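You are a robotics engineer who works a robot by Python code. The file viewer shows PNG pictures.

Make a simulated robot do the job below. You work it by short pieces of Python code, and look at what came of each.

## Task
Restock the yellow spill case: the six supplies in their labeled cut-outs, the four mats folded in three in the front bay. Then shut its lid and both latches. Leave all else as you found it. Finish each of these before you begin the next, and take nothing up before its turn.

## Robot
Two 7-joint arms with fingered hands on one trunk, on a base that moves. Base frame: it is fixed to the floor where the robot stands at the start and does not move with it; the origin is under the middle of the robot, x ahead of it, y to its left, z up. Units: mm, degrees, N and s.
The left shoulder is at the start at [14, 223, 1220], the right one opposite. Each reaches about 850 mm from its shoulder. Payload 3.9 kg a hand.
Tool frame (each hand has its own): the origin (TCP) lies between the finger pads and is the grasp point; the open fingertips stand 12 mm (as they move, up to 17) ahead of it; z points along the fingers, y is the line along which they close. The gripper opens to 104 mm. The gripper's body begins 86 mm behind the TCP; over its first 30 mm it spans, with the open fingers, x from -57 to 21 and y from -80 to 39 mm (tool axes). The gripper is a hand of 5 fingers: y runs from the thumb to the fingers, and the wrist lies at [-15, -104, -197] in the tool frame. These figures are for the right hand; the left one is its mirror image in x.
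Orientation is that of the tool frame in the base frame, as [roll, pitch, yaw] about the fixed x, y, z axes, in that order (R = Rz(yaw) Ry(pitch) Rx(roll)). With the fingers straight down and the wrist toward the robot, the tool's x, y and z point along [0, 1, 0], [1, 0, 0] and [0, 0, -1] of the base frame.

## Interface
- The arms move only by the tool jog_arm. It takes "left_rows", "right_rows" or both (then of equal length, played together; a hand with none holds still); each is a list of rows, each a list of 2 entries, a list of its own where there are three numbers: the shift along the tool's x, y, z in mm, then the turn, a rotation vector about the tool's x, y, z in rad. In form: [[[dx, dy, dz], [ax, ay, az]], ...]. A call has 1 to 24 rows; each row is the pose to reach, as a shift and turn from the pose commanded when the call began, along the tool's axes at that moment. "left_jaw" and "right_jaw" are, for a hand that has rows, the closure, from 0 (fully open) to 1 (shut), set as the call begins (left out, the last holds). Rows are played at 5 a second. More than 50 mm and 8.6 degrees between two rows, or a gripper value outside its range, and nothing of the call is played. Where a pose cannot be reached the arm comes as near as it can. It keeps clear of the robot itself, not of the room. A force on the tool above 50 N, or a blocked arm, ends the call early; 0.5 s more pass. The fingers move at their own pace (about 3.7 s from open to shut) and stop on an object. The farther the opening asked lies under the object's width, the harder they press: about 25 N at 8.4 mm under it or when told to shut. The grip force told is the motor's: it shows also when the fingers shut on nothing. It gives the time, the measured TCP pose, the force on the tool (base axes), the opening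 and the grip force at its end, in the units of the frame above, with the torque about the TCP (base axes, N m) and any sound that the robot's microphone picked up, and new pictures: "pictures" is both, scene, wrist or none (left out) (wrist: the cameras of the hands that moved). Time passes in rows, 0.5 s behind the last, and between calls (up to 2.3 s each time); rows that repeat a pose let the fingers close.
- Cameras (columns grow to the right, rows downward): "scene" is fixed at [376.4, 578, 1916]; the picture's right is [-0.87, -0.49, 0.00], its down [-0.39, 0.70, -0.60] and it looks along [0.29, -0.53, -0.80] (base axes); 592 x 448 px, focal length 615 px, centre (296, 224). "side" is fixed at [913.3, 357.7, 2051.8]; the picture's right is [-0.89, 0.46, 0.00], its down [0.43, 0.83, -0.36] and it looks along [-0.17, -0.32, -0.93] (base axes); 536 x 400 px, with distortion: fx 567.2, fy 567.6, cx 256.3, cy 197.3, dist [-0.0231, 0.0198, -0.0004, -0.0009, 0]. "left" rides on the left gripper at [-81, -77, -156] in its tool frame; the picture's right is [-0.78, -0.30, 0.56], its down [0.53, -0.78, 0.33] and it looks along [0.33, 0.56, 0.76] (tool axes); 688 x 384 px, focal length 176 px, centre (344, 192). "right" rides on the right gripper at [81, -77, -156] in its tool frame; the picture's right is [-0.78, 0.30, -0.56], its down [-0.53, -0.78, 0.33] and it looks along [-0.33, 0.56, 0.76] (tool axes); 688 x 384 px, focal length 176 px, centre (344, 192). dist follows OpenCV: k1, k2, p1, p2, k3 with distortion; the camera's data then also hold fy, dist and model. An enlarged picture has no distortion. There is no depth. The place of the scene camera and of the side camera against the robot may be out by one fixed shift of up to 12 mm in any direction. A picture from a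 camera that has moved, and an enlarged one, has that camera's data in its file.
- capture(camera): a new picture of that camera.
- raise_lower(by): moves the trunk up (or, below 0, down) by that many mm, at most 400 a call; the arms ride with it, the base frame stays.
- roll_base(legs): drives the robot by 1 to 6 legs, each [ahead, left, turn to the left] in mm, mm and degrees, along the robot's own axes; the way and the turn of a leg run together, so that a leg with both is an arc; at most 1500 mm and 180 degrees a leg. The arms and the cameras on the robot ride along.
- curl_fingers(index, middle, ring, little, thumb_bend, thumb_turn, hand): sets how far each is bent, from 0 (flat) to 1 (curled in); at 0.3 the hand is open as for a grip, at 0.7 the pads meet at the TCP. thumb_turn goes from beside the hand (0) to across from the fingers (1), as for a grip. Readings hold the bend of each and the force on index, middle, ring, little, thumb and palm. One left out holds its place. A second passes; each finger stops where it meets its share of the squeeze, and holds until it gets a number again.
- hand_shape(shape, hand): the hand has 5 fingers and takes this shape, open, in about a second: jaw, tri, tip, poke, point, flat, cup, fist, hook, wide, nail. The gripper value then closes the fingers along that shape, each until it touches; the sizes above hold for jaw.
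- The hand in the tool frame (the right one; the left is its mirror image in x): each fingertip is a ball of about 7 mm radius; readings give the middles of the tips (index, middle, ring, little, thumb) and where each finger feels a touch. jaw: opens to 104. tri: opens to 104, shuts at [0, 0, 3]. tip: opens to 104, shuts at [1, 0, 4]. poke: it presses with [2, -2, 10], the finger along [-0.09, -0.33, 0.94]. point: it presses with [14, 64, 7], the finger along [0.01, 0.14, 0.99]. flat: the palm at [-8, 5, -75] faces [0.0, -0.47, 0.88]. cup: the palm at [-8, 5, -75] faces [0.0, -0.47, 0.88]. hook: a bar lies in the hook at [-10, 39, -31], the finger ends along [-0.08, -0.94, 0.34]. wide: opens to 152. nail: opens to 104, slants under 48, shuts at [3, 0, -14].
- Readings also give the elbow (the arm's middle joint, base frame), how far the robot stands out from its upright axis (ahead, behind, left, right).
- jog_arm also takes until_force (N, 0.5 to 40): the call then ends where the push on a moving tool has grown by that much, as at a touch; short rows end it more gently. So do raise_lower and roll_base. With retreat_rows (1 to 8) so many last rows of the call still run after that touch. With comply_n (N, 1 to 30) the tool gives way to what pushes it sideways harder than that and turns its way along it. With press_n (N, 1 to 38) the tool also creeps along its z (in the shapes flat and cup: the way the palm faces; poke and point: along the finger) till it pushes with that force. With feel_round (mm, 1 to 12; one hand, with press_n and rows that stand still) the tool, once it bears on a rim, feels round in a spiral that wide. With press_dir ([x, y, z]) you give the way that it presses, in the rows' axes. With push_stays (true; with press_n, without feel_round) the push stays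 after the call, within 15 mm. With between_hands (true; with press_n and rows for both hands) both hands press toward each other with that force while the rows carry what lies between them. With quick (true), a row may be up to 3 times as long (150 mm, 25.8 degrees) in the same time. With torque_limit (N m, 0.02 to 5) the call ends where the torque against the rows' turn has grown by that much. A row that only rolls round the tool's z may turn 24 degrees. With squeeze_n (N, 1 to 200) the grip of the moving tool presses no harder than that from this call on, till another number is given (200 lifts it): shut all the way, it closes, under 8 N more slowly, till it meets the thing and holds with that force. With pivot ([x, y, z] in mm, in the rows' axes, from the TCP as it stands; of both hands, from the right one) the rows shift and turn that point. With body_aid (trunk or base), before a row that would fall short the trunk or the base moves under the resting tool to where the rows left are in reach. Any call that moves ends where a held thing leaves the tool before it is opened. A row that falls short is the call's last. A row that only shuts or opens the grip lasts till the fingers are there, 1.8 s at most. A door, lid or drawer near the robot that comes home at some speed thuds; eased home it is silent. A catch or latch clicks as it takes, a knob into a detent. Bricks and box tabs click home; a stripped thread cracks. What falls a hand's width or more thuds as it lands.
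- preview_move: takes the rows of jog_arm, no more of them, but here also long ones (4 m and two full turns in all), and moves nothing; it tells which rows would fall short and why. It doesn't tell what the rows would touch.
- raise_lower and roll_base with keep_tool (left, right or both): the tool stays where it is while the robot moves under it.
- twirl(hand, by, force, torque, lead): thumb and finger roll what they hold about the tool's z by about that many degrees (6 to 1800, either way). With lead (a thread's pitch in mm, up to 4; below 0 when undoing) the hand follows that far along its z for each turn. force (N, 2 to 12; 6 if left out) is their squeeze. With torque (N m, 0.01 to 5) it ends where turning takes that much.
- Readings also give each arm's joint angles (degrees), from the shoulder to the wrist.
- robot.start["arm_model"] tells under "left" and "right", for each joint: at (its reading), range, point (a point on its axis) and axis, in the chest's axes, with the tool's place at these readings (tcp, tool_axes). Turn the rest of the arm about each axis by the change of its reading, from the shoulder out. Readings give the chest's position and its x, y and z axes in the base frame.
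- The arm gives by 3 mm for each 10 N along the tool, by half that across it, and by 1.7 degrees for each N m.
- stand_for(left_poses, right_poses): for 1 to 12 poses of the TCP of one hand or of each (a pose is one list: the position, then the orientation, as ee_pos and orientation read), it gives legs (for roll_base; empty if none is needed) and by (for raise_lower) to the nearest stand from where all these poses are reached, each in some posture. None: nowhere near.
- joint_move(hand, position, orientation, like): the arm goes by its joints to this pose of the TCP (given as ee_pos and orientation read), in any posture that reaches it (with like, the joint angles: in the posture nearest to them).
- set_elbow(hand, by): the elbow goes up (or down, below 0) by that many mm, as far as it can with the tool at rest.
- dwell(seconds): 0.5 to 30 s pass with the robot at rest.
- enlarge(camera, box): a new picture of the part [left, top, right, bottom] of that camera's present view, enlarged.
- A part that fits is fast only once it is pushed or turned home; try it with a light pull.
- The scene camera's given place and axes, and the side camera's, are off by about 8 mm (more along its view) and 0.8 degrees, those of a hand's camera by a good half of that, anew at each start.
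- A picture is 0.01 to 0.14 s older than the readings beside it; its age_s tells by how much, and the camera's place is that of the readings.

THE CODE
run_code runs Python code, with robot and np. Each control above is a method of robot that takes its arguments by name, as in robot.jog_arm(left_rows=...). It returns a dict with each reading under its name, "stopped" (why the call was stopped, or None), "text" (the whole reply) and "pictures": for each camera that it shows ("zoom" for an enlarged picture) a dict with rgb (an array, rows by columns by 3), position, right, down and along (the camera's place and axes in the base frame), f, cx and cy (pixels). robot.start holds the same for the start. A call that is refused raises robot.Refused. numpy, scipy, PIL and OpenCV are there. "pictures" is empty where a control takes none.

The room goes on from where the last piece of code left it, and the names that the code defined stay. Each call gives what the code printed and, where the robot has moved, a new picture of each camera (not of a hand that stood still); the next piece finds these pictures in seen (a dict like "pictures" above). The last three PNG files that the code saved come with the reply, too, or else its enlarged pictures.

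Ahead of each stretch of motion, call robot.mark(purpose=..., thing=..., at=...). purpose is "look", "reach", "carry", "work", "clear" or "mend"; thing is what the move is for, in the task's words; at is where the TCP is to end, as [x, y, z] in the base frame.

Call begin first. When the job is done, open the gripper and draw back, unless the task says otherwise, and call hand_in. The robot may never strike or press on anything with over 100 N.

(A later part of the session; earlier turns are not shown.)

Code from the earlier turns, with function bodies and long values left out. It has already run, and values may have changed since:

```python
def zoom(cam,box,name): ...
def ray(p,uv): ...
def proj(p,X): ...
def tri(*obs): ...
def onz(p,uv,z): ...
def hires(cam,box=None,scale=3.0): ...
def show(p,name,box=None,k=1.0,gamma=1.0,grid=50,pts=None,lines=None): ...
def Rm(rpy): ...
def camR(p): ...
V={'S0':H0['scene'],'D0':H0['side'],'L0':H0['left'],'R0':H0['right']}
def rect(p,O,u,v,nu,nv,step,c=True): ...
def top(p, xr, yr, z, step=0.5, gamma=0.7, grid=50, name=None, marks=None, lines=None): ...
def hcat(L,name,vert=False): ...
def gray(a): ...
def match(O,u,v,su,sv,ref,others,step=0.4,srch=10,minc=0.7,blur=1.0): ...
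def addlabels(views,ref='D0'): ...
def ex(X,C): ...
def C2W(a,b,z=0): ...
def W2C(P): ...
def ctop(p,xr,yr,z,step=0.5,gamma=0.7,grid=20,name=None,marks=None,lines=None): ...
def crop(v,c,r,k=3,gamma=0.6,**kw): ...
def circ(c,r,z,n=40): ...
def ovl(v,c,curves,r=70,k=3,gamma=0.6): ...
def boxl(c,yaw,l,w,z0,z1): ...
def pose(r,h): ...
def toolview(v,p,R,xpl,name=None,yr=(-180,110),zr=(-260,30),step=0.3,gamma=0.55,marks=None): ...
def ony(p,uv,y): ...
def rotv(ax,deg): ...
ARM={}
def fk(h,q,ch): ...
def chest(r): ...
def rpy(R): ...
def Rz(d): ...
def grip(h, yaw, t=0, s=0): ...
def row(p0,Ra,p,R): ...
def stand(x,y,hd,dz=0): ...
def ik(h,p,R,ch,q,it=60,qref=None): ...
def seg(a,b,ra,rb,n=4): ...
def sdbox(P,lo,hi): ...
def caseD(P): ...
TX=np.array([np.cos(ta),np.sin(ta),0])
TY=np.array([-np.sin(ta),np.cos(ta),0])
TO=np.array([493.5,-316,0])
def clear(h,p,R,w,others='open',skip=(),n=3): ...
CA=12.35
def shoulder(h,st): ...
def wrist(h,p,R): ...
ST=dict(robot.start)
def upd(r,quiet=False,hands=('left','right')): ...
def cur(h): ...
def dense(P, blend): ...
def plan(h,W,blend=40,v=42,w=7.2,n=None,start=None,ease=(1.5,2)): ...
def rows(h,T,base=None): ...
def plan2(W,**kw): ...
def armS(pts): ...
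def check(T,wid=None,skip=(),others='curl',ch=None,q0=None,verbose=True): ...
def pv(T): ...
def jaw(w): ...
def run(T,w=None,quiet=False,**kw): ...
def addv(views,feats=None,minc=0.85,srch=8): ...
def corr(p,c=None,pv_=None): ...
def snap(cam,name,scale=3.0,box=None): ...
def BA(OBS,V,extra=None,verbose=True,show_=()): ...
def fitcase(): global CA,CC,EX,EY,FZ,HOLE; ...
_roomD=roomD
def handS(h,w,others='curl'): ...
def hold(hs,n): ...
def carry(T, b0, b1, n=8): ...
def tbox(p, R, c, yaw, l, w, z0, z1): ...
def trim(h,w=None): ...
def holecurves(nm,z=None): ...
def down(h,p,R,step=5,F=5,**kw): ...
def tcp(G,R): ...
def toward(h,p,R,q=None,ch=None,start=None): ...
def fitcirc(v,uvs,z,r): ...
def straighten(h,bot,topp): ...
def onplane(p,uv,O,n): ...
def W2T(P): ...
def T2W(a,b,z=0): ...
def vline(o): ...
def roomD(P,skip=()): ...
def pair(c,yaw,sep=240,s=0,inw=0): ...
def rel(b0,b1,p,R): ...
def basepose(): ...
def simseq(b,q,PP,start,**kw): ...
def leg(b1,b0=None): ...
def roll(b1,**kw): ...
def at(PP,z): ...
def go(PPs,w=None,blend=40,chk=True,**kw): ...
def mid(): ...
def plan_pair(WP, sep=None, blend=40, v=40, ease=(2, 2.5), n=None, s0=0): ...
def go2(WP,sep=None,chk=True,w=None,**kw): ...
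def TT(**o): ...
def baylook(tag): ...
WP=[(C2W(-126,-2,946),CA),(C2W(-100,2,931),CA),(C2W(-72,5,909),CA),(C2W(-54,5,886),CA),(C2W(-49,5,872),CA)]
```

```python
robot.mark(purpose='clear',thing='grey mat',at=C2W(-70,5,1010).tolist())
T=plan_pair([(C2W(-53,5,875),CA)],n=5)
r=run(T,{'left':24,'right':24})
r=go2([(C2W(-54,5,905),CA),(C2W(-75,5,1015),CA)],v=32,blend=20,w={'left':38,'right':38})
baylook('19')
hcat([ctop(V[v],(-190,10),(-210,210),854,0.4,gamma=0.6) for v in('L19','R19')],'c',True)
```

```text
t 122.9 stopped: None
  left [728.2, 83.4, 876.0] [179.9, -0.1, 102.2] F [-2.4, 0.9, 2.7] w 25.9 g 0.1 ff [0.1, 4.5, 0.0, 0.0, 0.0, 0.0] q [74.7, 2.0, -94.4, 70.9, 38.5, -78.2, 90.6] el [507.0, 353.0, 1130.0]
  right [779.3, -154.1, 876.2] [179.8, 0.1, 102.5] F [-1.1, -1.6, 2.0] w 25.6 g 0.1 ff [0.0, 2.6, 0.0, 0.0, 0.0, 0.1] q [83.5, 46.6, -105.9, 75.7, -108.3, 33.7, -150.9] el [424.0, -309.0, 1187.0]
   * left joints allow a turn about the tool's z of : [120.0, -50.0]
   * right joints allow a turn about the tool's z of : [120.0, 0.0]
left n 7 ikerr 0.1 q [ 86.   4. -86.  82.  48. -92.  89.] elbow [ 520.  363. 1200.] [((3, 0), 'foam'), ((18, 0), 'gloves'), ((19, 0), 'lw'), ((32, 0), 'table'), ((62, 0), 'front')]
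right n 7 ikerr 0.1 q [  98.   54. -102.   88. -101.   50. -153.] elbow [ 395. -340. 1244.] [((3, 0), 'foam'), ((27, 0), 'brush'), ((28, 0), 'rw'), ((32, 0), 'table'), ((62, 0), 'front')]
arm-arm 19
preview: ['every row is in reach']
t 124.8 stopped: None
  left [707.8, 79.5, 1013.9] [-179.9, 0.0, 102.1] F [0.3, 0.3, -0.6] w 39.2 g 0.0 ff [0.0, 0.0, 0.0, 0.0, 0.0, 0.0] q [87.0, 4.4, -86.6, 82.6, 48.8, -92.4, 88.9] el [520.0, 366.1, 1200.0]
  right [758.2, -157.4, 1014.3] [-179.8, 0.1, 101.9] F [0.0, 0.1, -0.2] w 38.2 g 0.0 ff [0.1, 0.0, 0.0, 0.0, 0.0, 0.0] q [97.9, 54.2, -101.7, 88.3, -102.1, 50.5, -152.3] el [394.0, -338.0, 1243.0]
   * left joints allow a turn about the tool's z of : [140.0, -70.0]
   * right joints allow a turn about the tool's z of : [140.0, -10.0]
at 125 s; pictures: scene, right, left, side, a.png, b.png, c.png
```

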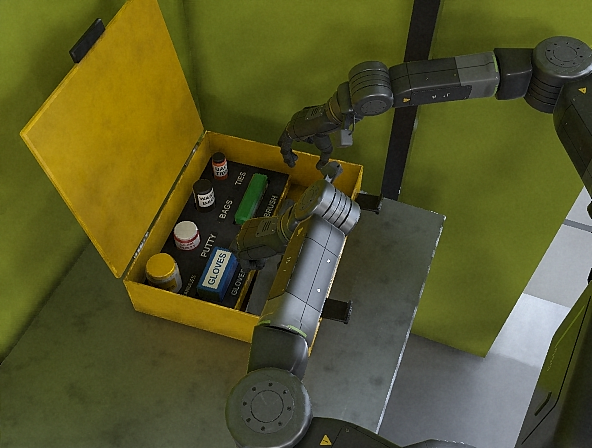

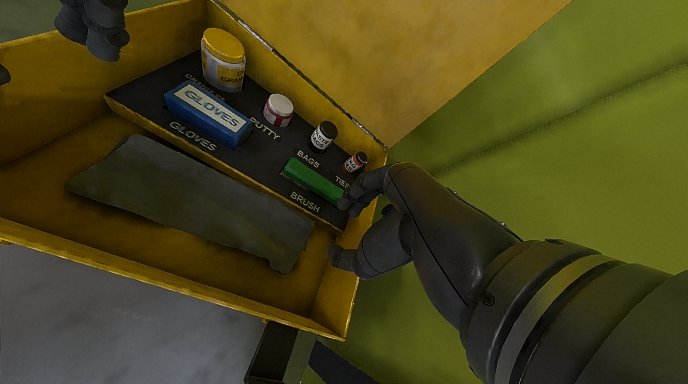

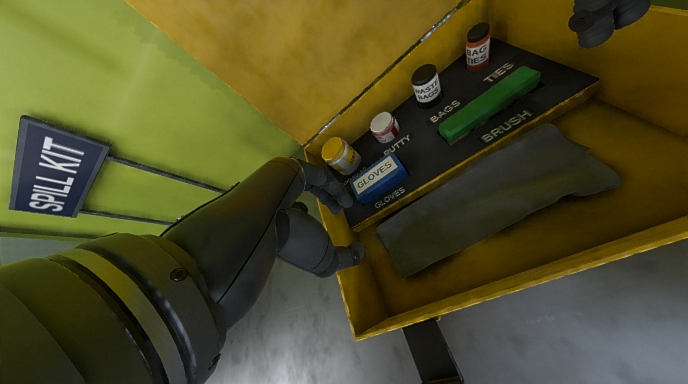

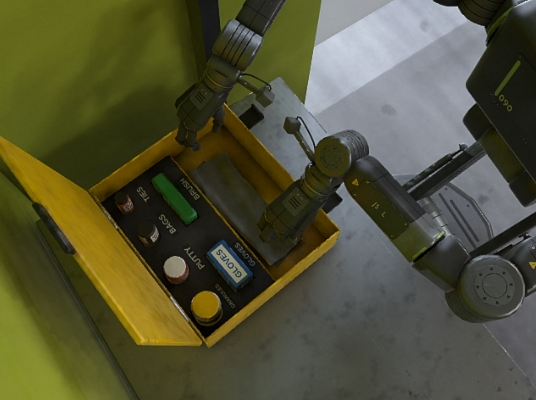

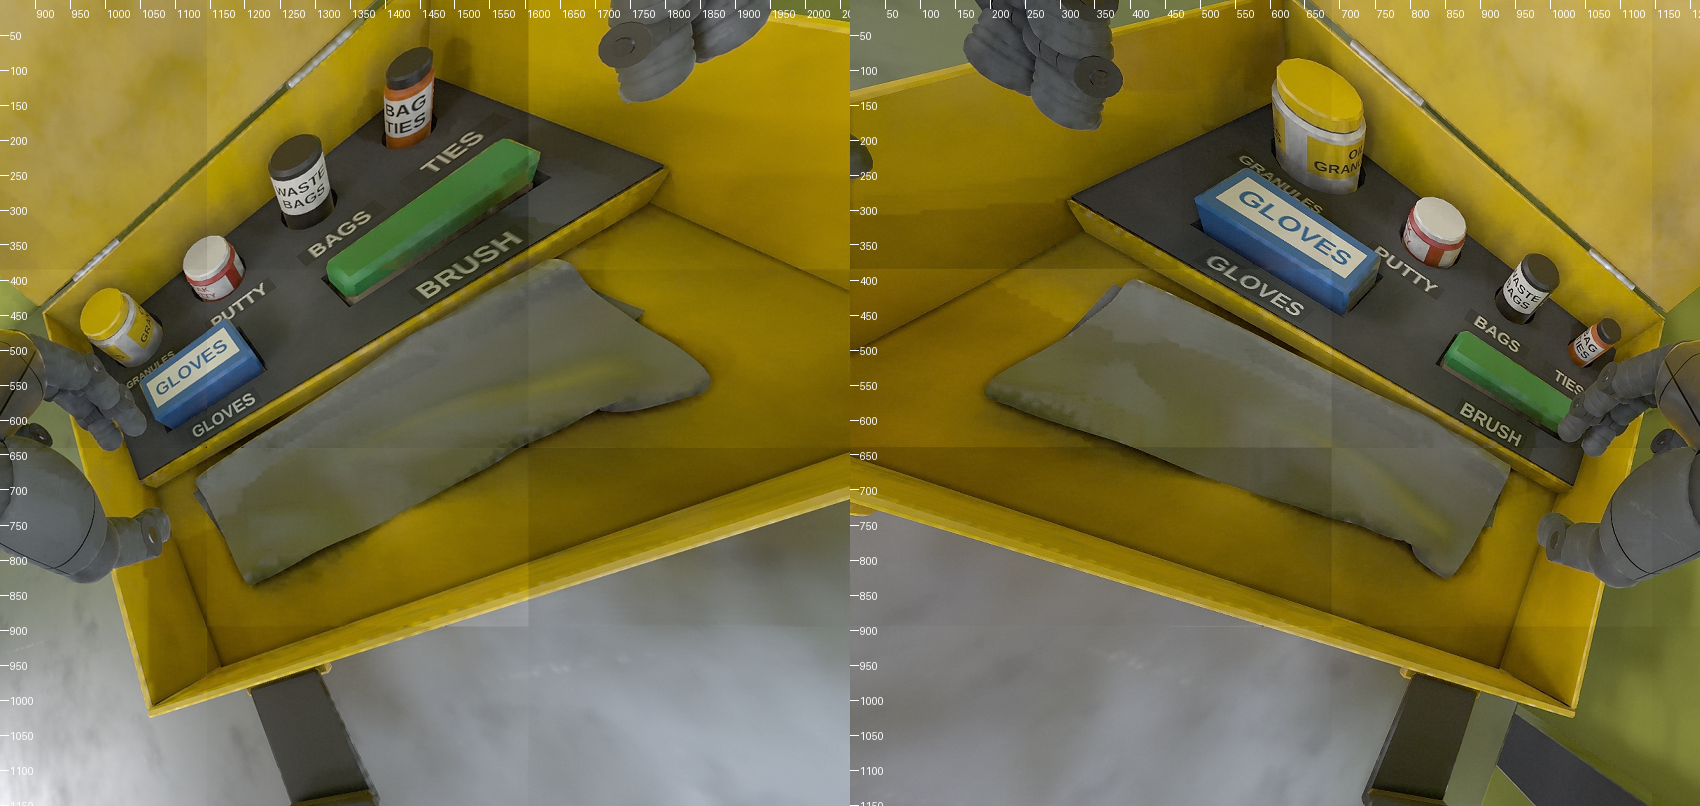

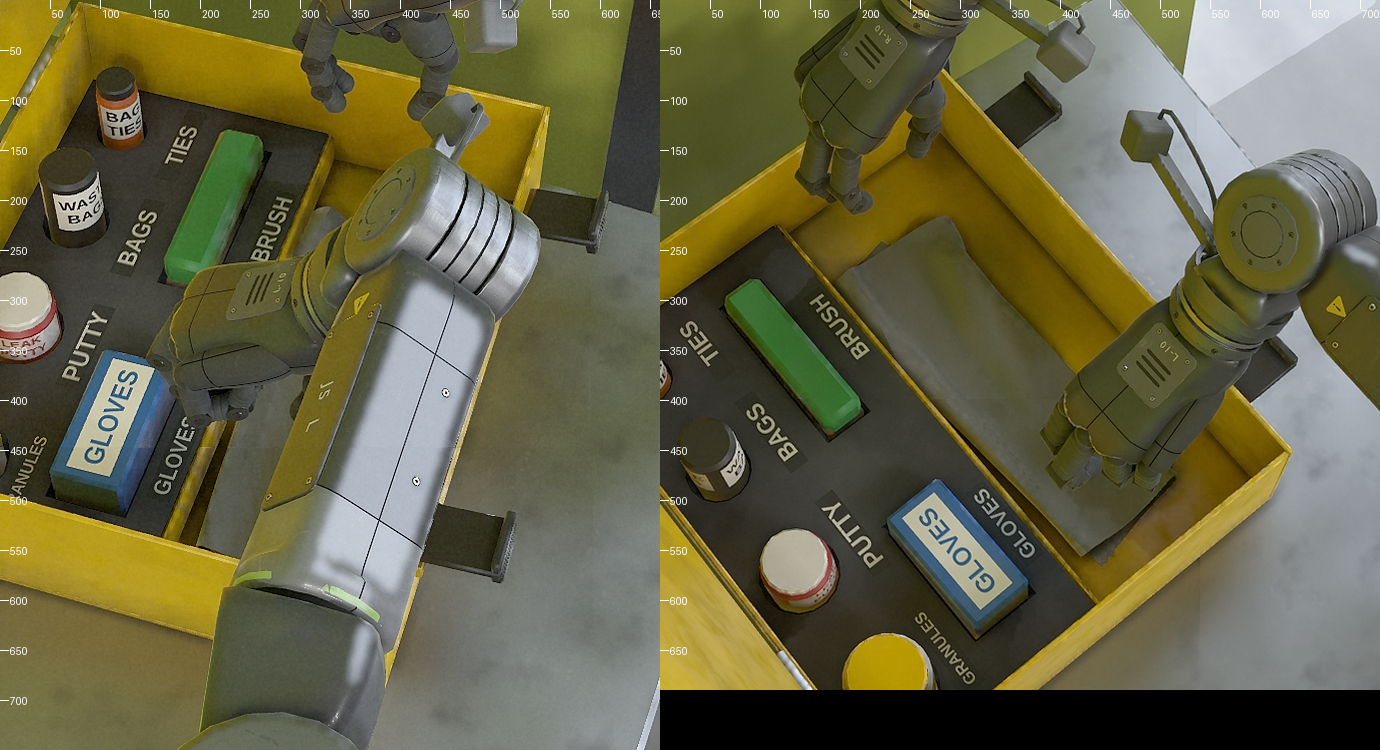

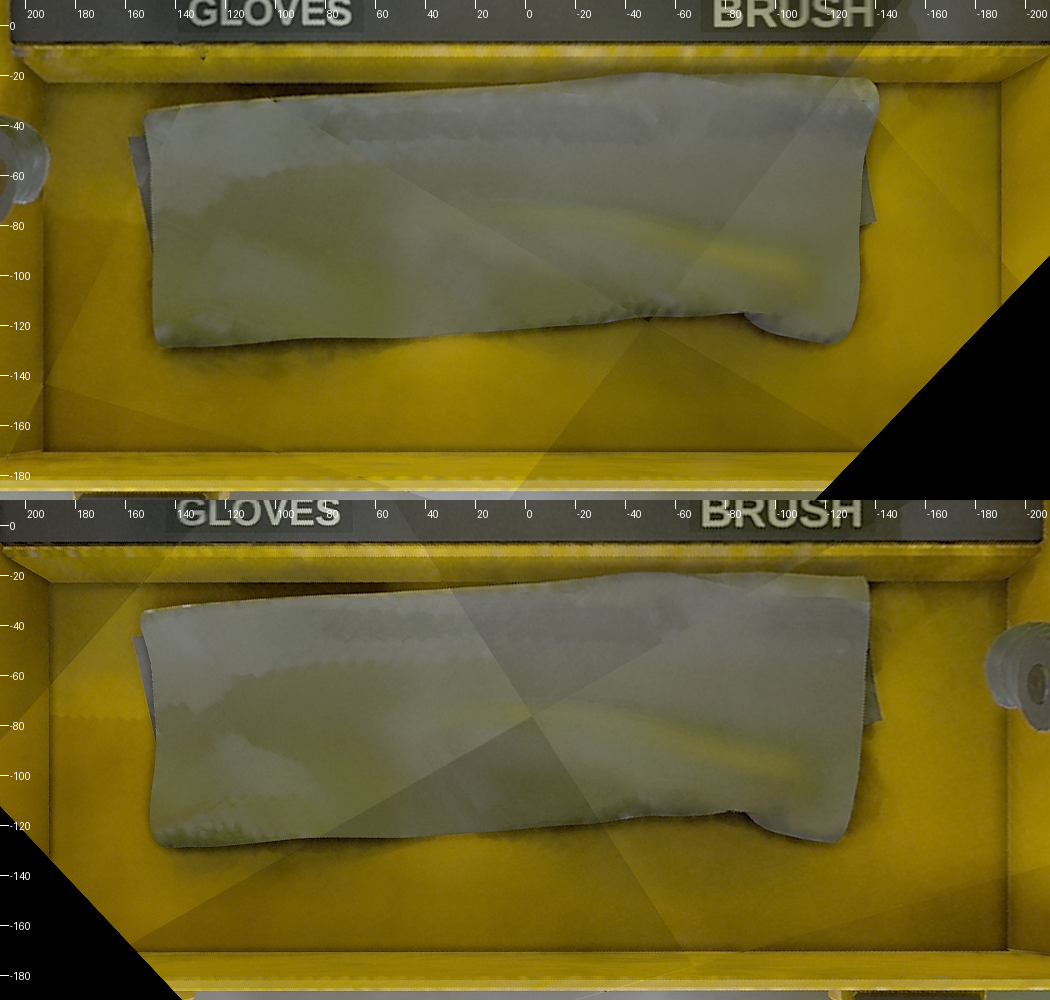

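```python
show(V['L14'],'a',[0,250,1000,1152],1.2,gamma=0.7)
show(V['L15'],'b',[0,250,1000,1152],1.2,gamma=0.7)
snap('left','L14x',1.0) if False else None
wc=np.array([549,953,0.])
qL=ST['left_joint angles'];qR=ST['right_joint angles']
for Bw in((100,600,10),(100,680,7),(60,640,15),(120,560,20),(40,700,7),(0,760,7),(140,520,25)):
    print(Bw)
    B=basepose();st={h:rel(B,Bw,*cur(h)) for h in('left','right')}
    q1,e1=simseq(Bw,{'left':qL,'right':qR},[pair(wc+[0,0,1000],7.7,244)],st,verbose=False)
    q2,e2=simseq(Bw,q1,[pair(wc+[0,0,853],7.7,244),pair(wc+[0,0,1000],7.7,244)],e1)
```

```text
(100, 600, 10)
left n 20 ikerr 0.1 q [ 83.  73. -85. 100.  70. -55.  31.] elbow [ 132. 1145. 1207.] [((-36, 0), 'panel'), ((12, 9), 'table'), ((393, 19), 'bwall'), ((832, 9), 'lw'), ((833, 9), 'front')]
right n 20 ikerr 0.1 q [  95.   -8. -100.   75. -121.   80.  -89.] elbow [ 457.  504. 1241.] [((12, 9), 'table'), ((204, 19), 'panel'), ((391, 19), 'bwall'), ((407, 9), 'front'), ((407, 9), 'lw')]
arm-arm 20
(100, 680, 7)
left n 20 ikerr 0.1 q [ 83.  73. -85. 113.  60. -61.  48.] elbow [ 162. 1222. 1207.] [((-65, 19), 'panel'), ((12, 9), 'table'), ((393, 19), 'bwall'), ((832, 9), 'lw'), ((833, 9), 'front')]
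right n 20 ikerr 0.1 q [  96.    3. -100.   91. -122.   80.  -87.] elbow [ 465.  504. 1247.] [((12, 9), 'table'), ((204, 19), 'panel'), ((391, 19), 'bwall'), ((406, 9), 'front'), ((406, 9), 'lw')]
arm-arm 20
(60, 640, 15)
left n 20 ikerr 0.1 q [ 84.  57. -84.  92.  66. -58.  34.] elbow [ 137. 1163. 1198.] [((-43, 0), 'panel'), ((12, 9), 'table'), ((393, 19), 'bwall'), ((832, 9), 'lw'), ((833, 9), 'front')]
right n 20 ikerr 0.1 q [  96.    5. -101.   82. -121.   78.  -89.] elbow [ 449.  504. 1245.] [((12, 9), 'table'), ((204, 19), 'panel'), ((391, 19), 'bwall'), ((412, 9), 'front'), ((412, 9), 'lw')]
arm-arm 20
(120, 560, 20)
left n 20 ikerr 0.1 q [ 83.  61. -83.  89.  75. -54.  19.] elbow [ 125. 1095. 1199.] [((-16, 19), 'panel'), ((12, 9), 'table'), ((393, 19), 'bwall'), ((813, 0), 'front'), ((813, 0), 'lw')]
right n 20 ikerr 0.1 q [  95.   -4. -100.   78. -120.   85.  -82.] elbow [ 500.  506. 1243.] [((12, 9), 'table'), ((204, 19), 'panel'), ((390, 9), 'front'), ((390, 9), 'lw'), ((391, 19), 'bwall')]
arm-arm 20
(40, 700, 7)
left n 20 ikerr 0.2 q [ 84.  62. -85. 102.  60. -62.  47.] elbow [ 162. 1221. 1201.] [((-65, 0), 'panel'), ((12, 9), 'table'), ((393, 19), 'bwall'), ((832, 9), 'lw'), ((833, 9), 'front')]
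right n 20 ikerr 0.1 q [  96.    5. -101.   82. -121.   73.  -96.] elbow [ 407.  510. 1245.] [((12, 9), 'table'), ((204, 19), 'panel'), ((391, 19), 'bwall'), ((431, 9), 'front'), ((431, 9), 'lw')]
arm-arm 20
(0, 760, 7)
left n 20 ikerr 0.1 q [ 84.  50. -85.  96.  57. -66.  52.] elbow [ 179. 1248. 1196.] [((-75, 0), 'panel'), ((12, 9), 'table'), ((393, 19), 'bwall'), ((832, 9), 'lw'), ((833, 9), 'front')]
right n 20 ikerr 0.1 q [  96.   14. -102.   83. -120.   69. -103.] elbow [ 367.  520. 1246.] [((12, 9), 'table'), ((204, 19), 'panel'), ((391, 19), 'bwall'), ((456, 9), 'front'), ((456, 9), 'lw')]
arm-arm 20
(140, 520, 25)
left n 20 ikerr 0.2 q [ 83.  56. -82.  81.  81. -54.   8.] elbow [ 125. 1048. 1195.] [((2, 0), 'panel'), ((12, 9), 'table'), ((393, 19), 'bwall'), ((779, 0), 'front'), ((779, 0), 'lw')]
right n 20 ikerr 0.1 q [  95.   -6. -100.   74. -120.   87.  -80.] elbow [ 517.  508. 1241.] [((12, 9), 'table'), ((204, 19), 'panel'), ((374, 9), 'front'), ((374, 9), 'lw'), ((391, 19), 'bwall')]
arm-arm 20
at 125 s; pictures: a.png, b.png
```

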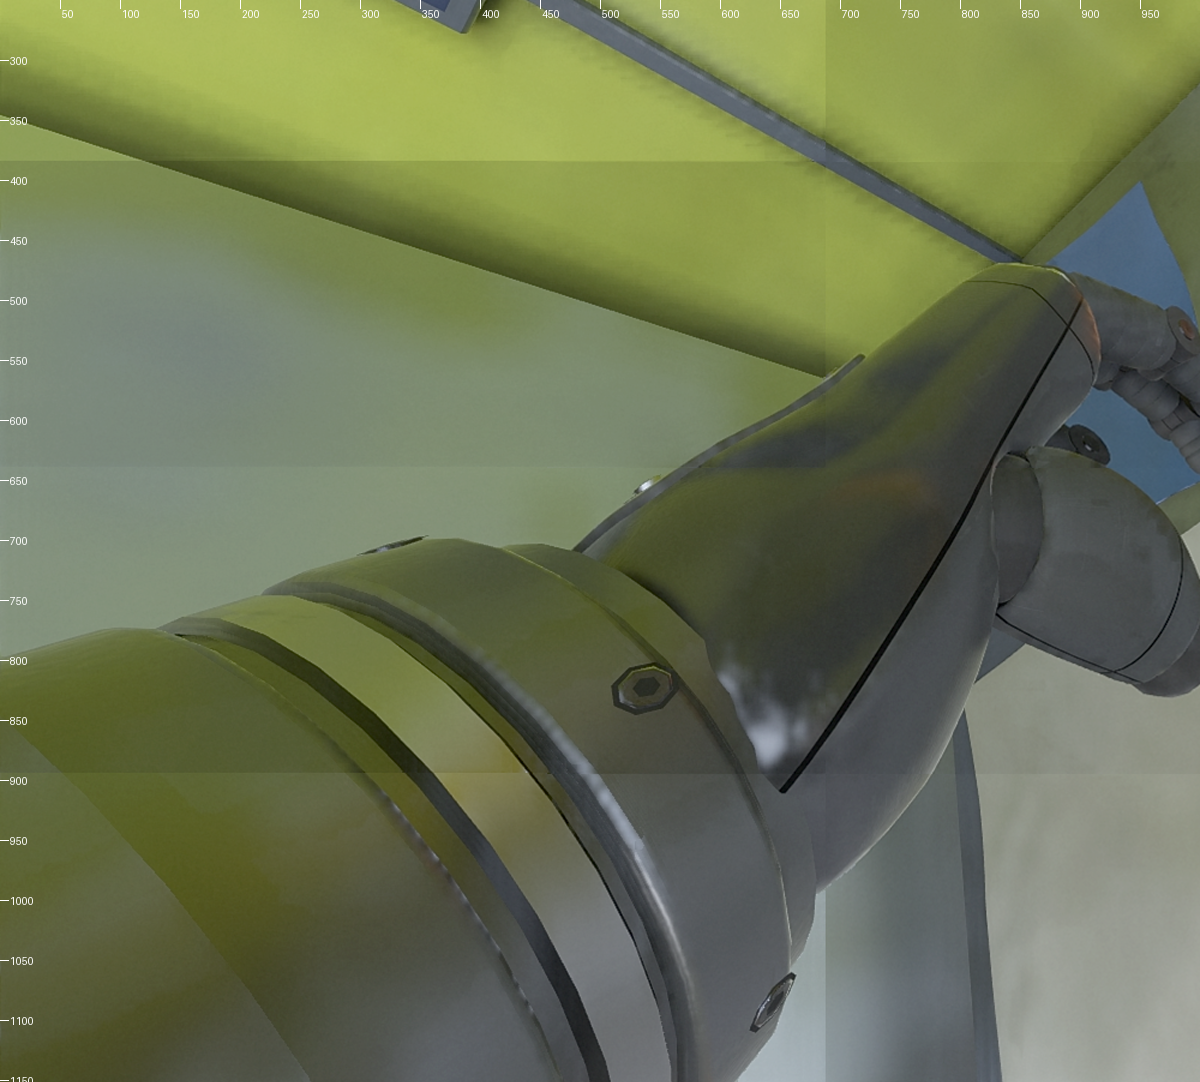

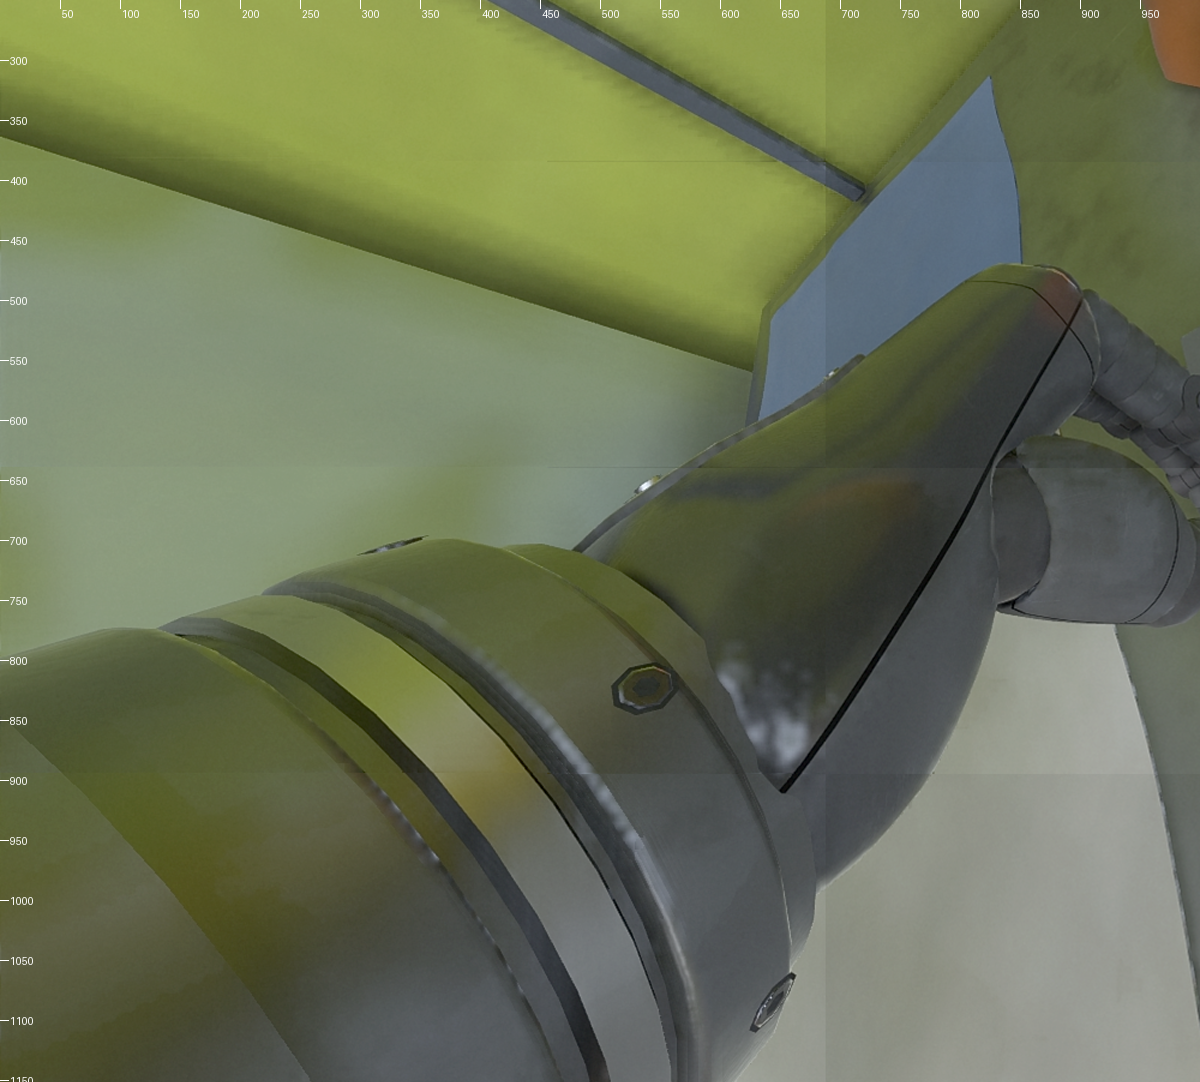

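```python
def edgepts(v,xs,y0f,rng=25):
    im=V[v]['rgb'].astype(float);out=[]
    for x in xs:
        y0=int(y0f(x));col=im[y0-rng:y0+rng,x-1:x+2].mean(1);b=col[:,2]/(col[:,1]+1)   # pale panel has more blue
        g=np.convolve(b,[1,1,0,-1,-1],'valid');i=np.argmax(g);out.append((x+0.5,y0-rng+i+2.5))
    return out
O=[]
for v,xs,f in(('L14',(100,300,500),lambda x:345+x*0.319),('L15',(100,300,500),lambda x:363+x*0.314),('L2',(330,450,600),lambda x:375+(x-300)*0.375),('L3',(20,100,200),lambda x:667+x*0.09),('L9',(700,800,900),lambda x:(x-615)*0.99),('L1',(100,250,400),lambda x:622+x*0.128),('L0',(20,100,200),lambda x:697+x*0.055),('L19',(20,150,300),lambda x:712+x*0.01)):
    e=edgepts(v,xs,f);O+=[(v,uv) for uv in e];print(v,e,[W2T(onplane(corr(V[v]),uv,T2W(640,0),TX))[1].round() for uv in e])
print(vline(O))
```

```text
L14 [(100.5, np.float64(377.5)), (300.5, np.float64(441.5)), (500.5, np.float64(505.5))] [np.float64(1471.0), np.float64(1470.0), np.float64(1470.0)]
L15 [(100.5, np.float64(395.5)), (300.5, np.float64(458.5)), (500.5, np.float64(520.5))] [np.float64(1471.0), np.float64(1471.0), np.float64(1470.0)]
L2 [(330.5, np.float64(385.5)), (450.5, np.float64(431.5)), (600.5, np.float64(488.5))] [np.float64(1472.0), np.float64(1472.0), np.float64(1471.0)]
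L3 [(20.5, np.float64(668.5)), (100.5, np.float64(675.5)), (200.5, np.float64(684.5))] [np.float64(1473.0), np.float64(1472.0), np.float64(1471.0)]
L9 [(700.5, np.float64(93.5)), (800.5, np.float64(191.5)), (900.5, np.float64(290.5))] [np.float64(1471.0), np.float64(1471.0), np.float64(1471.0)]
L1 [(100.5, np.float64(628.5)), (250.5, np.float64(652.5)), (400.5, np.float64(672.5))] [np.float64(1462.0), np.float64(1470.0), np.float64(1471.0)]
L0 [(20.5, np.float64(689.5)), (100.5, np.float64(702.5)), (200.5, np.float64(709.5))] [np.float64(1459.0), np.float64(1471.0), np.float64(1469.0)]
L19 [(20.5, np.float64(710.5)), (150.5, np.float64(719.5)), (300.5, np.float64(712.5))] [np.float64(1471.0), np.float64(1472.0), np.float64(1412.0)]
(array([ 944.3, 1227. ]), array([ 643.2, 1473.2,    0. ]))
at 125 s; pictures: none, as the robot has not moved
```

```python
def roomD(P,skip=()):
    D=_roomD(P-np.array([0,0,4.]),skip);Q=np.c_[(P-TO)@TX,(P-TO)@TY,P[:,2]]
    D['table']=sdbox(Q,(0,0,805),(672,1405,842));D['panel']=np.minimum(sdbox(Q,(0,1465,0),(645,1480,2500)),np.hypot(Q[:,0]+14,Q[:,1]-1471)-20);D['bwall']=sdbox(Q,(655,-260,0),(800,3000,2500))
    return D
def swivel(h,q,ch,dz):
    q=np.array(q,float);p,R,pts,axs=fk(h,q,ch);z1=pts[3][2]+dz;m=ARM[h]
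    for _ in range(200):
        pp,RR,pts,axs=fk(h,q,ch)
        if abs(pts[3][2]-z1)<2: break
        J=np.vstack([np.cross(axs,pp-pts).T/300,axs.T]);nv=np.linalg.svd(J)[2][-1]
        g=(fk(h,q+0.1*nv,ch)[2][3][2]-pts[3][2]);qn=q+np.sign(g*(z1-pts[3][2]))*nv*1.0
        if (qn<m['rng'][:,0]+2).any() or (qn>m['rng'][:,1]-2).any(): break
        q=ik(h,p,R,ch,qn)[0]
    return q
B=basepose()
for Bw in((140,540,25),(150,600,20),(120,600,28),(160,520,33)):
  for dz in(0,-90):
    print(Bw,dz)
    st={h:rel(B,Bw,*cur(h)) for h in('left','right')}
    q0={'left':swivel('left',qL,chest(ST),dz),'right':qR}
    q1,e1=simseq(Bw,q0,[pair(wc+[0,0,1000],7.7,244)],st,verbose=False)
    q2,e2=simseq(Bw,q1,[pair(wc+[0,0,853],7.7,244),pair(wc+[0,0,1000],7.7,244)],e1)
```

```text
(140, 540, 25) 0
left n 20 ikerr 0.1 q [ 83.  57. -83.  85.  78. -54.  13.] elbow [ 124. 1069. 1196.] [((0, 0), 'panel'), ((12, 9), 'table'), ((393, 19), 'bwall'), ((793, 0), 'front'), ((793, 0), 'lw')]
right n 20 ikerr 0.1 q [  95.   -2. -100.   80. -120.   88.  -78.] elbow [ 528.  511. 1244.] [((12, 9), 'table'), ((224, 19), 'panel'), ((379, 9), 'front'), ((379, 9), 'lw'), ((391, 19), 'bwall')]
arm-arm 20
(140, 540, 25) -90
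left n 20 ikerr 0.2 q [ 60.  50. -47.  85.  64. -69.   7.] elbow [ 135. 1051. 1121.] [((8, 19), 'panel'), ((12, 9), 'table'), ((393, 19), 'bwall'), ((793, 0), 'front'), ((793, 0), 'lw')]
right n 20 ikerr 0.1 q [  95.   -2. -100.   80. -120.   88.  -78.] elbow [ 528.  511. 1244.] [((12, 9), 'table'), ((224, 19), 'panel'), ((379, 9), 'front'), ((379, 9), 'lw'), ((391, 19), 'bwall')]
arm-arm 20
(150, 600, 20) 0
left n 20 ikerr 0.2 q [ 83.  66. -85. 102.  70. -56.  29.] elbow [ 131. 1139. 1202.] [((-26, 19), 'panel'), ((12, 9), 'table'), ((393, 19), 'bwall'), ((826, 19), 'front'), ((826, 19), 'lw')]
right n 20 ikerr 0.1 q [  96.    2. -100.   92. -121.   89.  -75.] elbow [ 544.  515. 1246.] [((12, 9), 'table'), ((224, 19), 'panel'), ((391, 9), 'front'), ((391, 9), 'lw'), ((391, 19), 'bwall')]
arm-arm 20
(150, 600, 20) -90
left n 20 ikerr 0.1 q [ 54.  59. -45. 102.  61. -71.  22.] elbow [ 137. 1124. 1123.] [((-20, 0), 'panel'), ((12, 9), 'table'), ((393, 19), 'bwall'), ((826, 19), 'front'), ((826, 19), 'lw')]
right n 20 ikerr 0.1 q [  96.    2. -100.   92. -121.   89.  -75.] elbow [ 544.  515. 1246.] [((12, 9), 'table'), ((224, 19), 'panel'), ((391, 9), 'front'), ((391, 9), 'lw'), ((391, 19), 'bwall')]
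arm-arm 20
(120, 600, 28) 0
left n 20 ikerr 0.1 q [ 84.  48. -83.  87.  71. -56.  23.] elbow [ 127. 1115. 1193.] [((-18, 0), 'panel'), ((12, 9), 'table'), ((393, 19), 'bwall'), ((832, 9), 'lw'), ((833, 9), 'front')]
right n 20 ikerr 0.1 q [  96.   12. -101.   95. -121.   89.  -74.] elbow [ 546.  516. 1248.] [((12, 9), 'table'), ((224, 19), 'panel'), ((391, 19), 'bwall'), ((395, 9), 'front'), ((395, 9), 'lw')]
arm-arm 20
(120, 600, 28) -90
left n 20 ikerr 0.2 q [ 63.  41. -51.  87.  58. -72.  15.] elbow [ 137. 1093. 1112.] [((-8, 19), 'panel'), ((12, 9), 'table'), ((393, 19), 'bwall'), ((832, 9), 'lw'), ((833, 9), 'front')]
right n 20 ikerr 0.1 q [  96.   12. -101.   95. -121.   89.  -74.] elbow [ 546.  516. 1248.] [((12, 9), 'table'), ((224, 19), 'panel'), ((391, 19), 'bwall'), ((395, 9), 'front'), ((395, 9), 'lw')]
arm-arm 20
(160, 520, 33) 0
left n 20 ikerr 0.1 q [ 83.  47. -81.  76.  81. -55.   4.] elbow [ 127. 1032. 1190.] [((12, 9), 'table'), ((15, 19), 'panel'), ((393, 19), 'bwall'), ((775, 19), 'front'), ((775, 19), 'lw')]
right n 20 ikerr 0.1 q [  96.    3. -100.   84. -119.   92.  -72.] elbow [ 565.  522. 1245.] [((12, 9), 'table'), ((224, 19), 'panel'), ((364, 9), 'front'), ((364, 9), 'lw'), ((391, 19), 'bwall')]
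arm-arm 20
(160, 520, 33) -90
left n 20 ikerr 0.1 q [ 65.  41. -49.  76.  65. -69.  -1.] elbow [ 141. 1014. 1120.] [((12, 9), 'table'), ((23, 19), 'panel'), ((393, 19), 'bwall'), ((775, 19), 'front'), ((775, 19), 'lw')]
right n 20 ikerr 0.1 q [  96.    3. -100.   84. -119.   92.  -72.] elbow [ 565.  522. 1245.] [((12, 9), 'table'), ((224, 19), 'panel'), ((364, 9), 'front'), ((364, 9), 'lw'), ((391, 19), 'bwall')]
arm-arm 20
at 125 s; pictures: none, as the robot has not moved
```

```python
def pair(c,yaw,sep=244,s=0,inw=0,off=0):
    c=np.array(c,float);v=Rz(yaw)[:,1]
    return {'left':(c+v*sep/2,grip('left',yaw+off-inw,0,s)),'right':(c-v*sep/2,grip('right',yaw+off+inw,0,s))}
def sweep(PP,q,b0,b1,n=10):
    for h in PP:
        worst={}
        for t in np.linspace(0,1,n):
            # arc of constant twist
            th=(b1[2]-b0[2]);L=leg(b1,np.array(b0,float));a=np.radians(th*t)
            d=np.array(L[:2])*t*(1 if abs(a)<1e-6 else np.sin(a/2)/(a/2))
            b=np.r_[np.array(b0[:2])+(Rz(b0[2]+th*t/2)@np.r_[d,0])[:2],b0[2]+th*t]
            p,R=rel(b0,b,*PP[h]);pts=fk(h,q[h],stand(*b))[2]
            S=handS(h,38);S[:,:3]=S[:,:3]@R.T+p;S=np.vstack([S,armS(pts)])
            for k,dd in roomD(S[:,:3]).items(): worst[k]=min(worst.get(k,1e9),round((dd-S[:,3]).min()))
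        print(' sweep',h,sorted([(v,k) for k,v in worst.items()])[:3])
B=basepose()
for Bw,off in(((160,500,32),12),((150,480,30),15),((130,500,25),15)):
    print(Bw,off)
    hovW=pair(wc+[0,-50,1015],7.7,244,off=off);hov={h:rel(Bw,B,*hovW[h]) for h in hovW}
    T=plan2({h:[hov[h]] for h in hov});q1=check(T,{'left':38,'right':38});pv(T)
    sweep(hov,q1,B,Bw)
    q2,e2=simseq(Bw,q1,[pair(wc+[0,0,900],7.7,off=off),pair(wc+[0,0,853],7.7,off=off),pair(wc+[0,0,930],7.7,off=off),pair(wc+[30,-100,1100],7.7,off=off)],hovW)
```

```text
(160, 500, 32) 12
left n 10 ikerr 0.0 q [ 85.  48. -83.  87.  68. -60.  30.] elbow [ 427.  592. 1200.] [((51, 2), 'lw'), ((91, 0), 'front'), ((102, 0), 'latchL'), ((110, 1), 'gloves'), ((128, 2), 'foam')]
right n 10 ikerr 0.0 q [  98.   10. -100.   96. -120.   86.  -79.] elbow [ 514. -127. 1259.] [((51, 8), 'lw'), ((75, 8), 'front'), ((89, 6), 'latchL'), ((96, 0), 'wall'), ((97, 0), 'latchR')]
arm-arm 9
preview: ['every row is in reach']
 sweep left [(64, 'panel'), (162, 'table'), (188, 'lw')]
 sweep right [(52, 'lw'), (77, 'front'), (110, 'latchL')]
left n 20 ikerr 0.2 q [ 94.  41. -81.  87.  71. -70.  35.] elbow [ 167. 1004. 1237.] [((20, 7), 'table'), ((31, 6), 'panel'), ((378, 19), 'bwall'), ((760, 0), 'front'), ((760, 0), 'lw')]
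right n 20 ikerr 0.1 q [ 107.   21.  -95.  102. -112.   90.  -87.] elbow [ 598.  395. 1304.] [((20, 7), 'table'), ((243, 6), 'panel'), ((349, 19), 'front'), ((349, 19), 'lw'), ((373, 19), 'bwall')]
arm-arm 32
(150, 480, 30) 15
left n 10 ikerr 0.0 q [ 85.  50. -83.  84.  68. -60.  31.] elbow [ 421.  597. 1201.] [((51, 2), 'lw'), ((91, 0), 'front'), ((103, 0), 'latchL'), ((110, 1), 'gloves'), ((128, 2), 'foam')]
right n 10 ikerr 0.0 q [  98.    6. -100.   89. -120.   82.  -86.] elbow [ 516. -104. 1258.] [((52, 8), 'lw'), ((86, 0), 'front'), ((96, 0), 'wall'), ((98, 0), 'latchR'), ((100, 5), 'latchL')]
arm-arm 11
preview: ['every row is in reach']
 sweep left [(74, 'panel'), (162, 'table'), (218, 'lw')]
 sweep right [(54, 'lw'), (101, 'front'), (133, 'foam')]
left n 20 ikerr 0.2 q [ 94.  43. -81.  84.  70. -71.  36.] elbow [ 166.  987. 1237.] [((20, 7), 'table'), ((31, 8), 'panel'), ((379, 19), 'bwall'), ((751, 0), 'front'), ((751, 0), 'lw')]
right n 20 ikerr 0.1 q [ 106.   17.  -95.   95. -112.   85.  -93.] elbow [ 578.  384. 1303.] [((20, 7), 'table'), ((249, 8), 'panel'), ((346, 7), 'front'), ((346, 7), 'lw'), ((373, 19), 'bwall')]
arm-arm 38
(130, 500, 25) 15
left n 11 ikerr 0.0 q [ 85.  54. -83.  88.  65. -61.  37.] elbow [ 403.  614. 1202.] [((51, 2), 'lw'), ((90, 0), 'front'), ((102, 0), 'latchL'), ((111, 1), 'gloves'), ((128, 2), 'foam')]
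right n 11 ikerr 0.0 q [  98.    5. -100.   87. -120.   79.  -90.] elbow [ 517.  -95. 1256.] [((51, 8), 'lw'), ((86, 0), 'front'), ((96, 0), 'wall'), ((98, 0), 'latchR'), ((100, 0), 'rw')]
arm-arm 13
preview: ['every row is in reach']
 sweep left [(61, 'panel'), (162, 'table'), (235, 'bwall')]
 sweep right [(62, 'lw'), (112, 'front'), (136, 'foam')]
left n 20 ikerr 0.2 q [ 94.  46. -81.  88.  68. -73.  40.] elbow [ 171. 1012. 1236.] [((20, 7), 'table'), ((31, 8), 'panel'), ((379, 19), 'bwall'), ((768, 19), 'lw'), ((772, 19), 'front')]
right n 20 ikerr 0.1 q [ 106.   15.  -95.   92. -112.   82.  -98.] elbow [ 546.  378. 1301.] [((20, 7), 'table'), ((249, 8), 'panel'), ((358, 15), 'front'), ((358, 15), 'lw'), ((373, 19), 'bwall')]
arm-arm 38
at 125 s; pictures: scene, side
```

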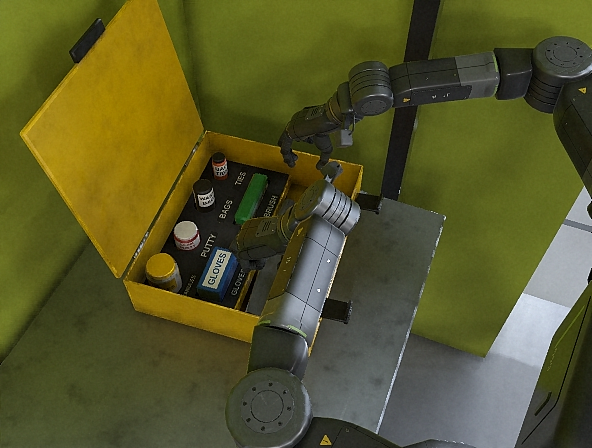

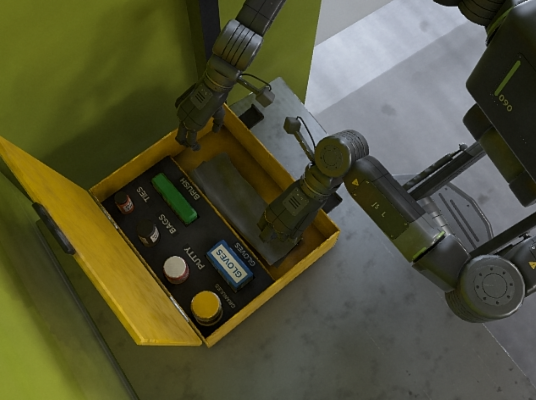

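```python
Bw=(145,480,29);OFF=12
hovW=pair(wc+[0,-50,1015],7.7,254,off=OFF);hov={h:rel(Bw,B,*hovW[h]) for h in hovW}
robot.mark(purpose='reach',thing='white mat',at=(wc+[0,0,853]).tolist())
r=go([hov],{'left':38,'right':38})
if not r['stopped']:
    r=roll(Bw)
    snap('left','L20');snap('right','R20')
    hcat([top(V[v],(300,1000),(720,1250),843,0.7,grid=50) for v in('L20','R20')],'a')
    snap('side','D20',4.0,[150,100,340,300]);snap('scene','S20',4.0,[200,140,390,360])
    hcat([ctop(V[v],(-190,10),(-210,210),854,0.4,gamma=0.6) for v in('D20','S20')],'b',True)
```

```text
left n 10 ikerr 0.0 q [ 85.  51. -82.  82.  70. -58.  26.] elbow [ 417.  601. 1201.] [((51, 2), 'lw'), ((92, 0), 'front'), ((103, 0), 'latchL'), ((110, 1), 'gloves'), ((128, 1), 'foam')]
right n 10 ikerr 0.0 q [  98.    5. -100.   87. -120.   83.  -84.] elbow [ 516.  -98. 1257.] [((51, 7), 'lw'), ((86, 0), 'front'), ((97, 0), 'wall'), ((98, 0), 'latchR'), ((101, 0), 'rw')]
arm-arm 14
preview: ['every row is in reach']
t 128.1 stopped: None
  left [784.1, 425.9, 1014.5] [-180.0, 0.0, 80.6] F [0.3, 0.6, -0.6] w 39.2 g 0.0 ff [0.0, 0.2, 0.0, 0.0, 0.1, 0.0] q [84.8, 50.7, -82.0, 83.5, 69.6, -59.2, 27.5] el [416.0, 603.0, 1200.0]
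  right [691.0, 190.6, 1014.5] [-180.0, 0.1, 80.3] F [-0.2, 0.0, -0.1] w 38.2 g 0.1 ff [0.0, 0.0, 0.0, 0.0, 0.0, 0.1] q [98.3, 6.1, -100.3, 88.4, -119.6, 82.8, -84.1] el [515.0, -100.0, 1259.0]
   * left joints allow a turn about the tool's z of : [80.0, -120.0]
   * right joints allow a turn about the tool's z of : [80.0, -60.0]
t 130.4 stopped: None
  left [529.6, 1026.1, 1014.1] [179.9, 0.2, 110.0] F [-0.3, 1.1, -0.9] w 39.2 g 0.0 ff [0.1, 0.1, 0.1, 0.0, 0.0, 0.0] q [85.0, 50.5, -82.0, 83.8, 69.4, -59.4, 27.9] el [124.0, 998.0, 1200.0]
  right [564.5, 775.2, 1014.5] [180.0, 0.2, 109.7] F [-0.4, 0.4, -0.2] w 38.2 g 0.1 ff [0.0, 0.1, 0.0, 0.1, 0.0, 0.1] q [98.3, 6.6, -100.3, 89.0, -119.7, 82.8, -84.0] el [556.0, 432.0, 1260.0]
base [140.5 484.5  29.1] [670.0, 340.0, 540.0, 300.0]
at 130 s; pictures: scene, right, left, side, a.png, b.png
```

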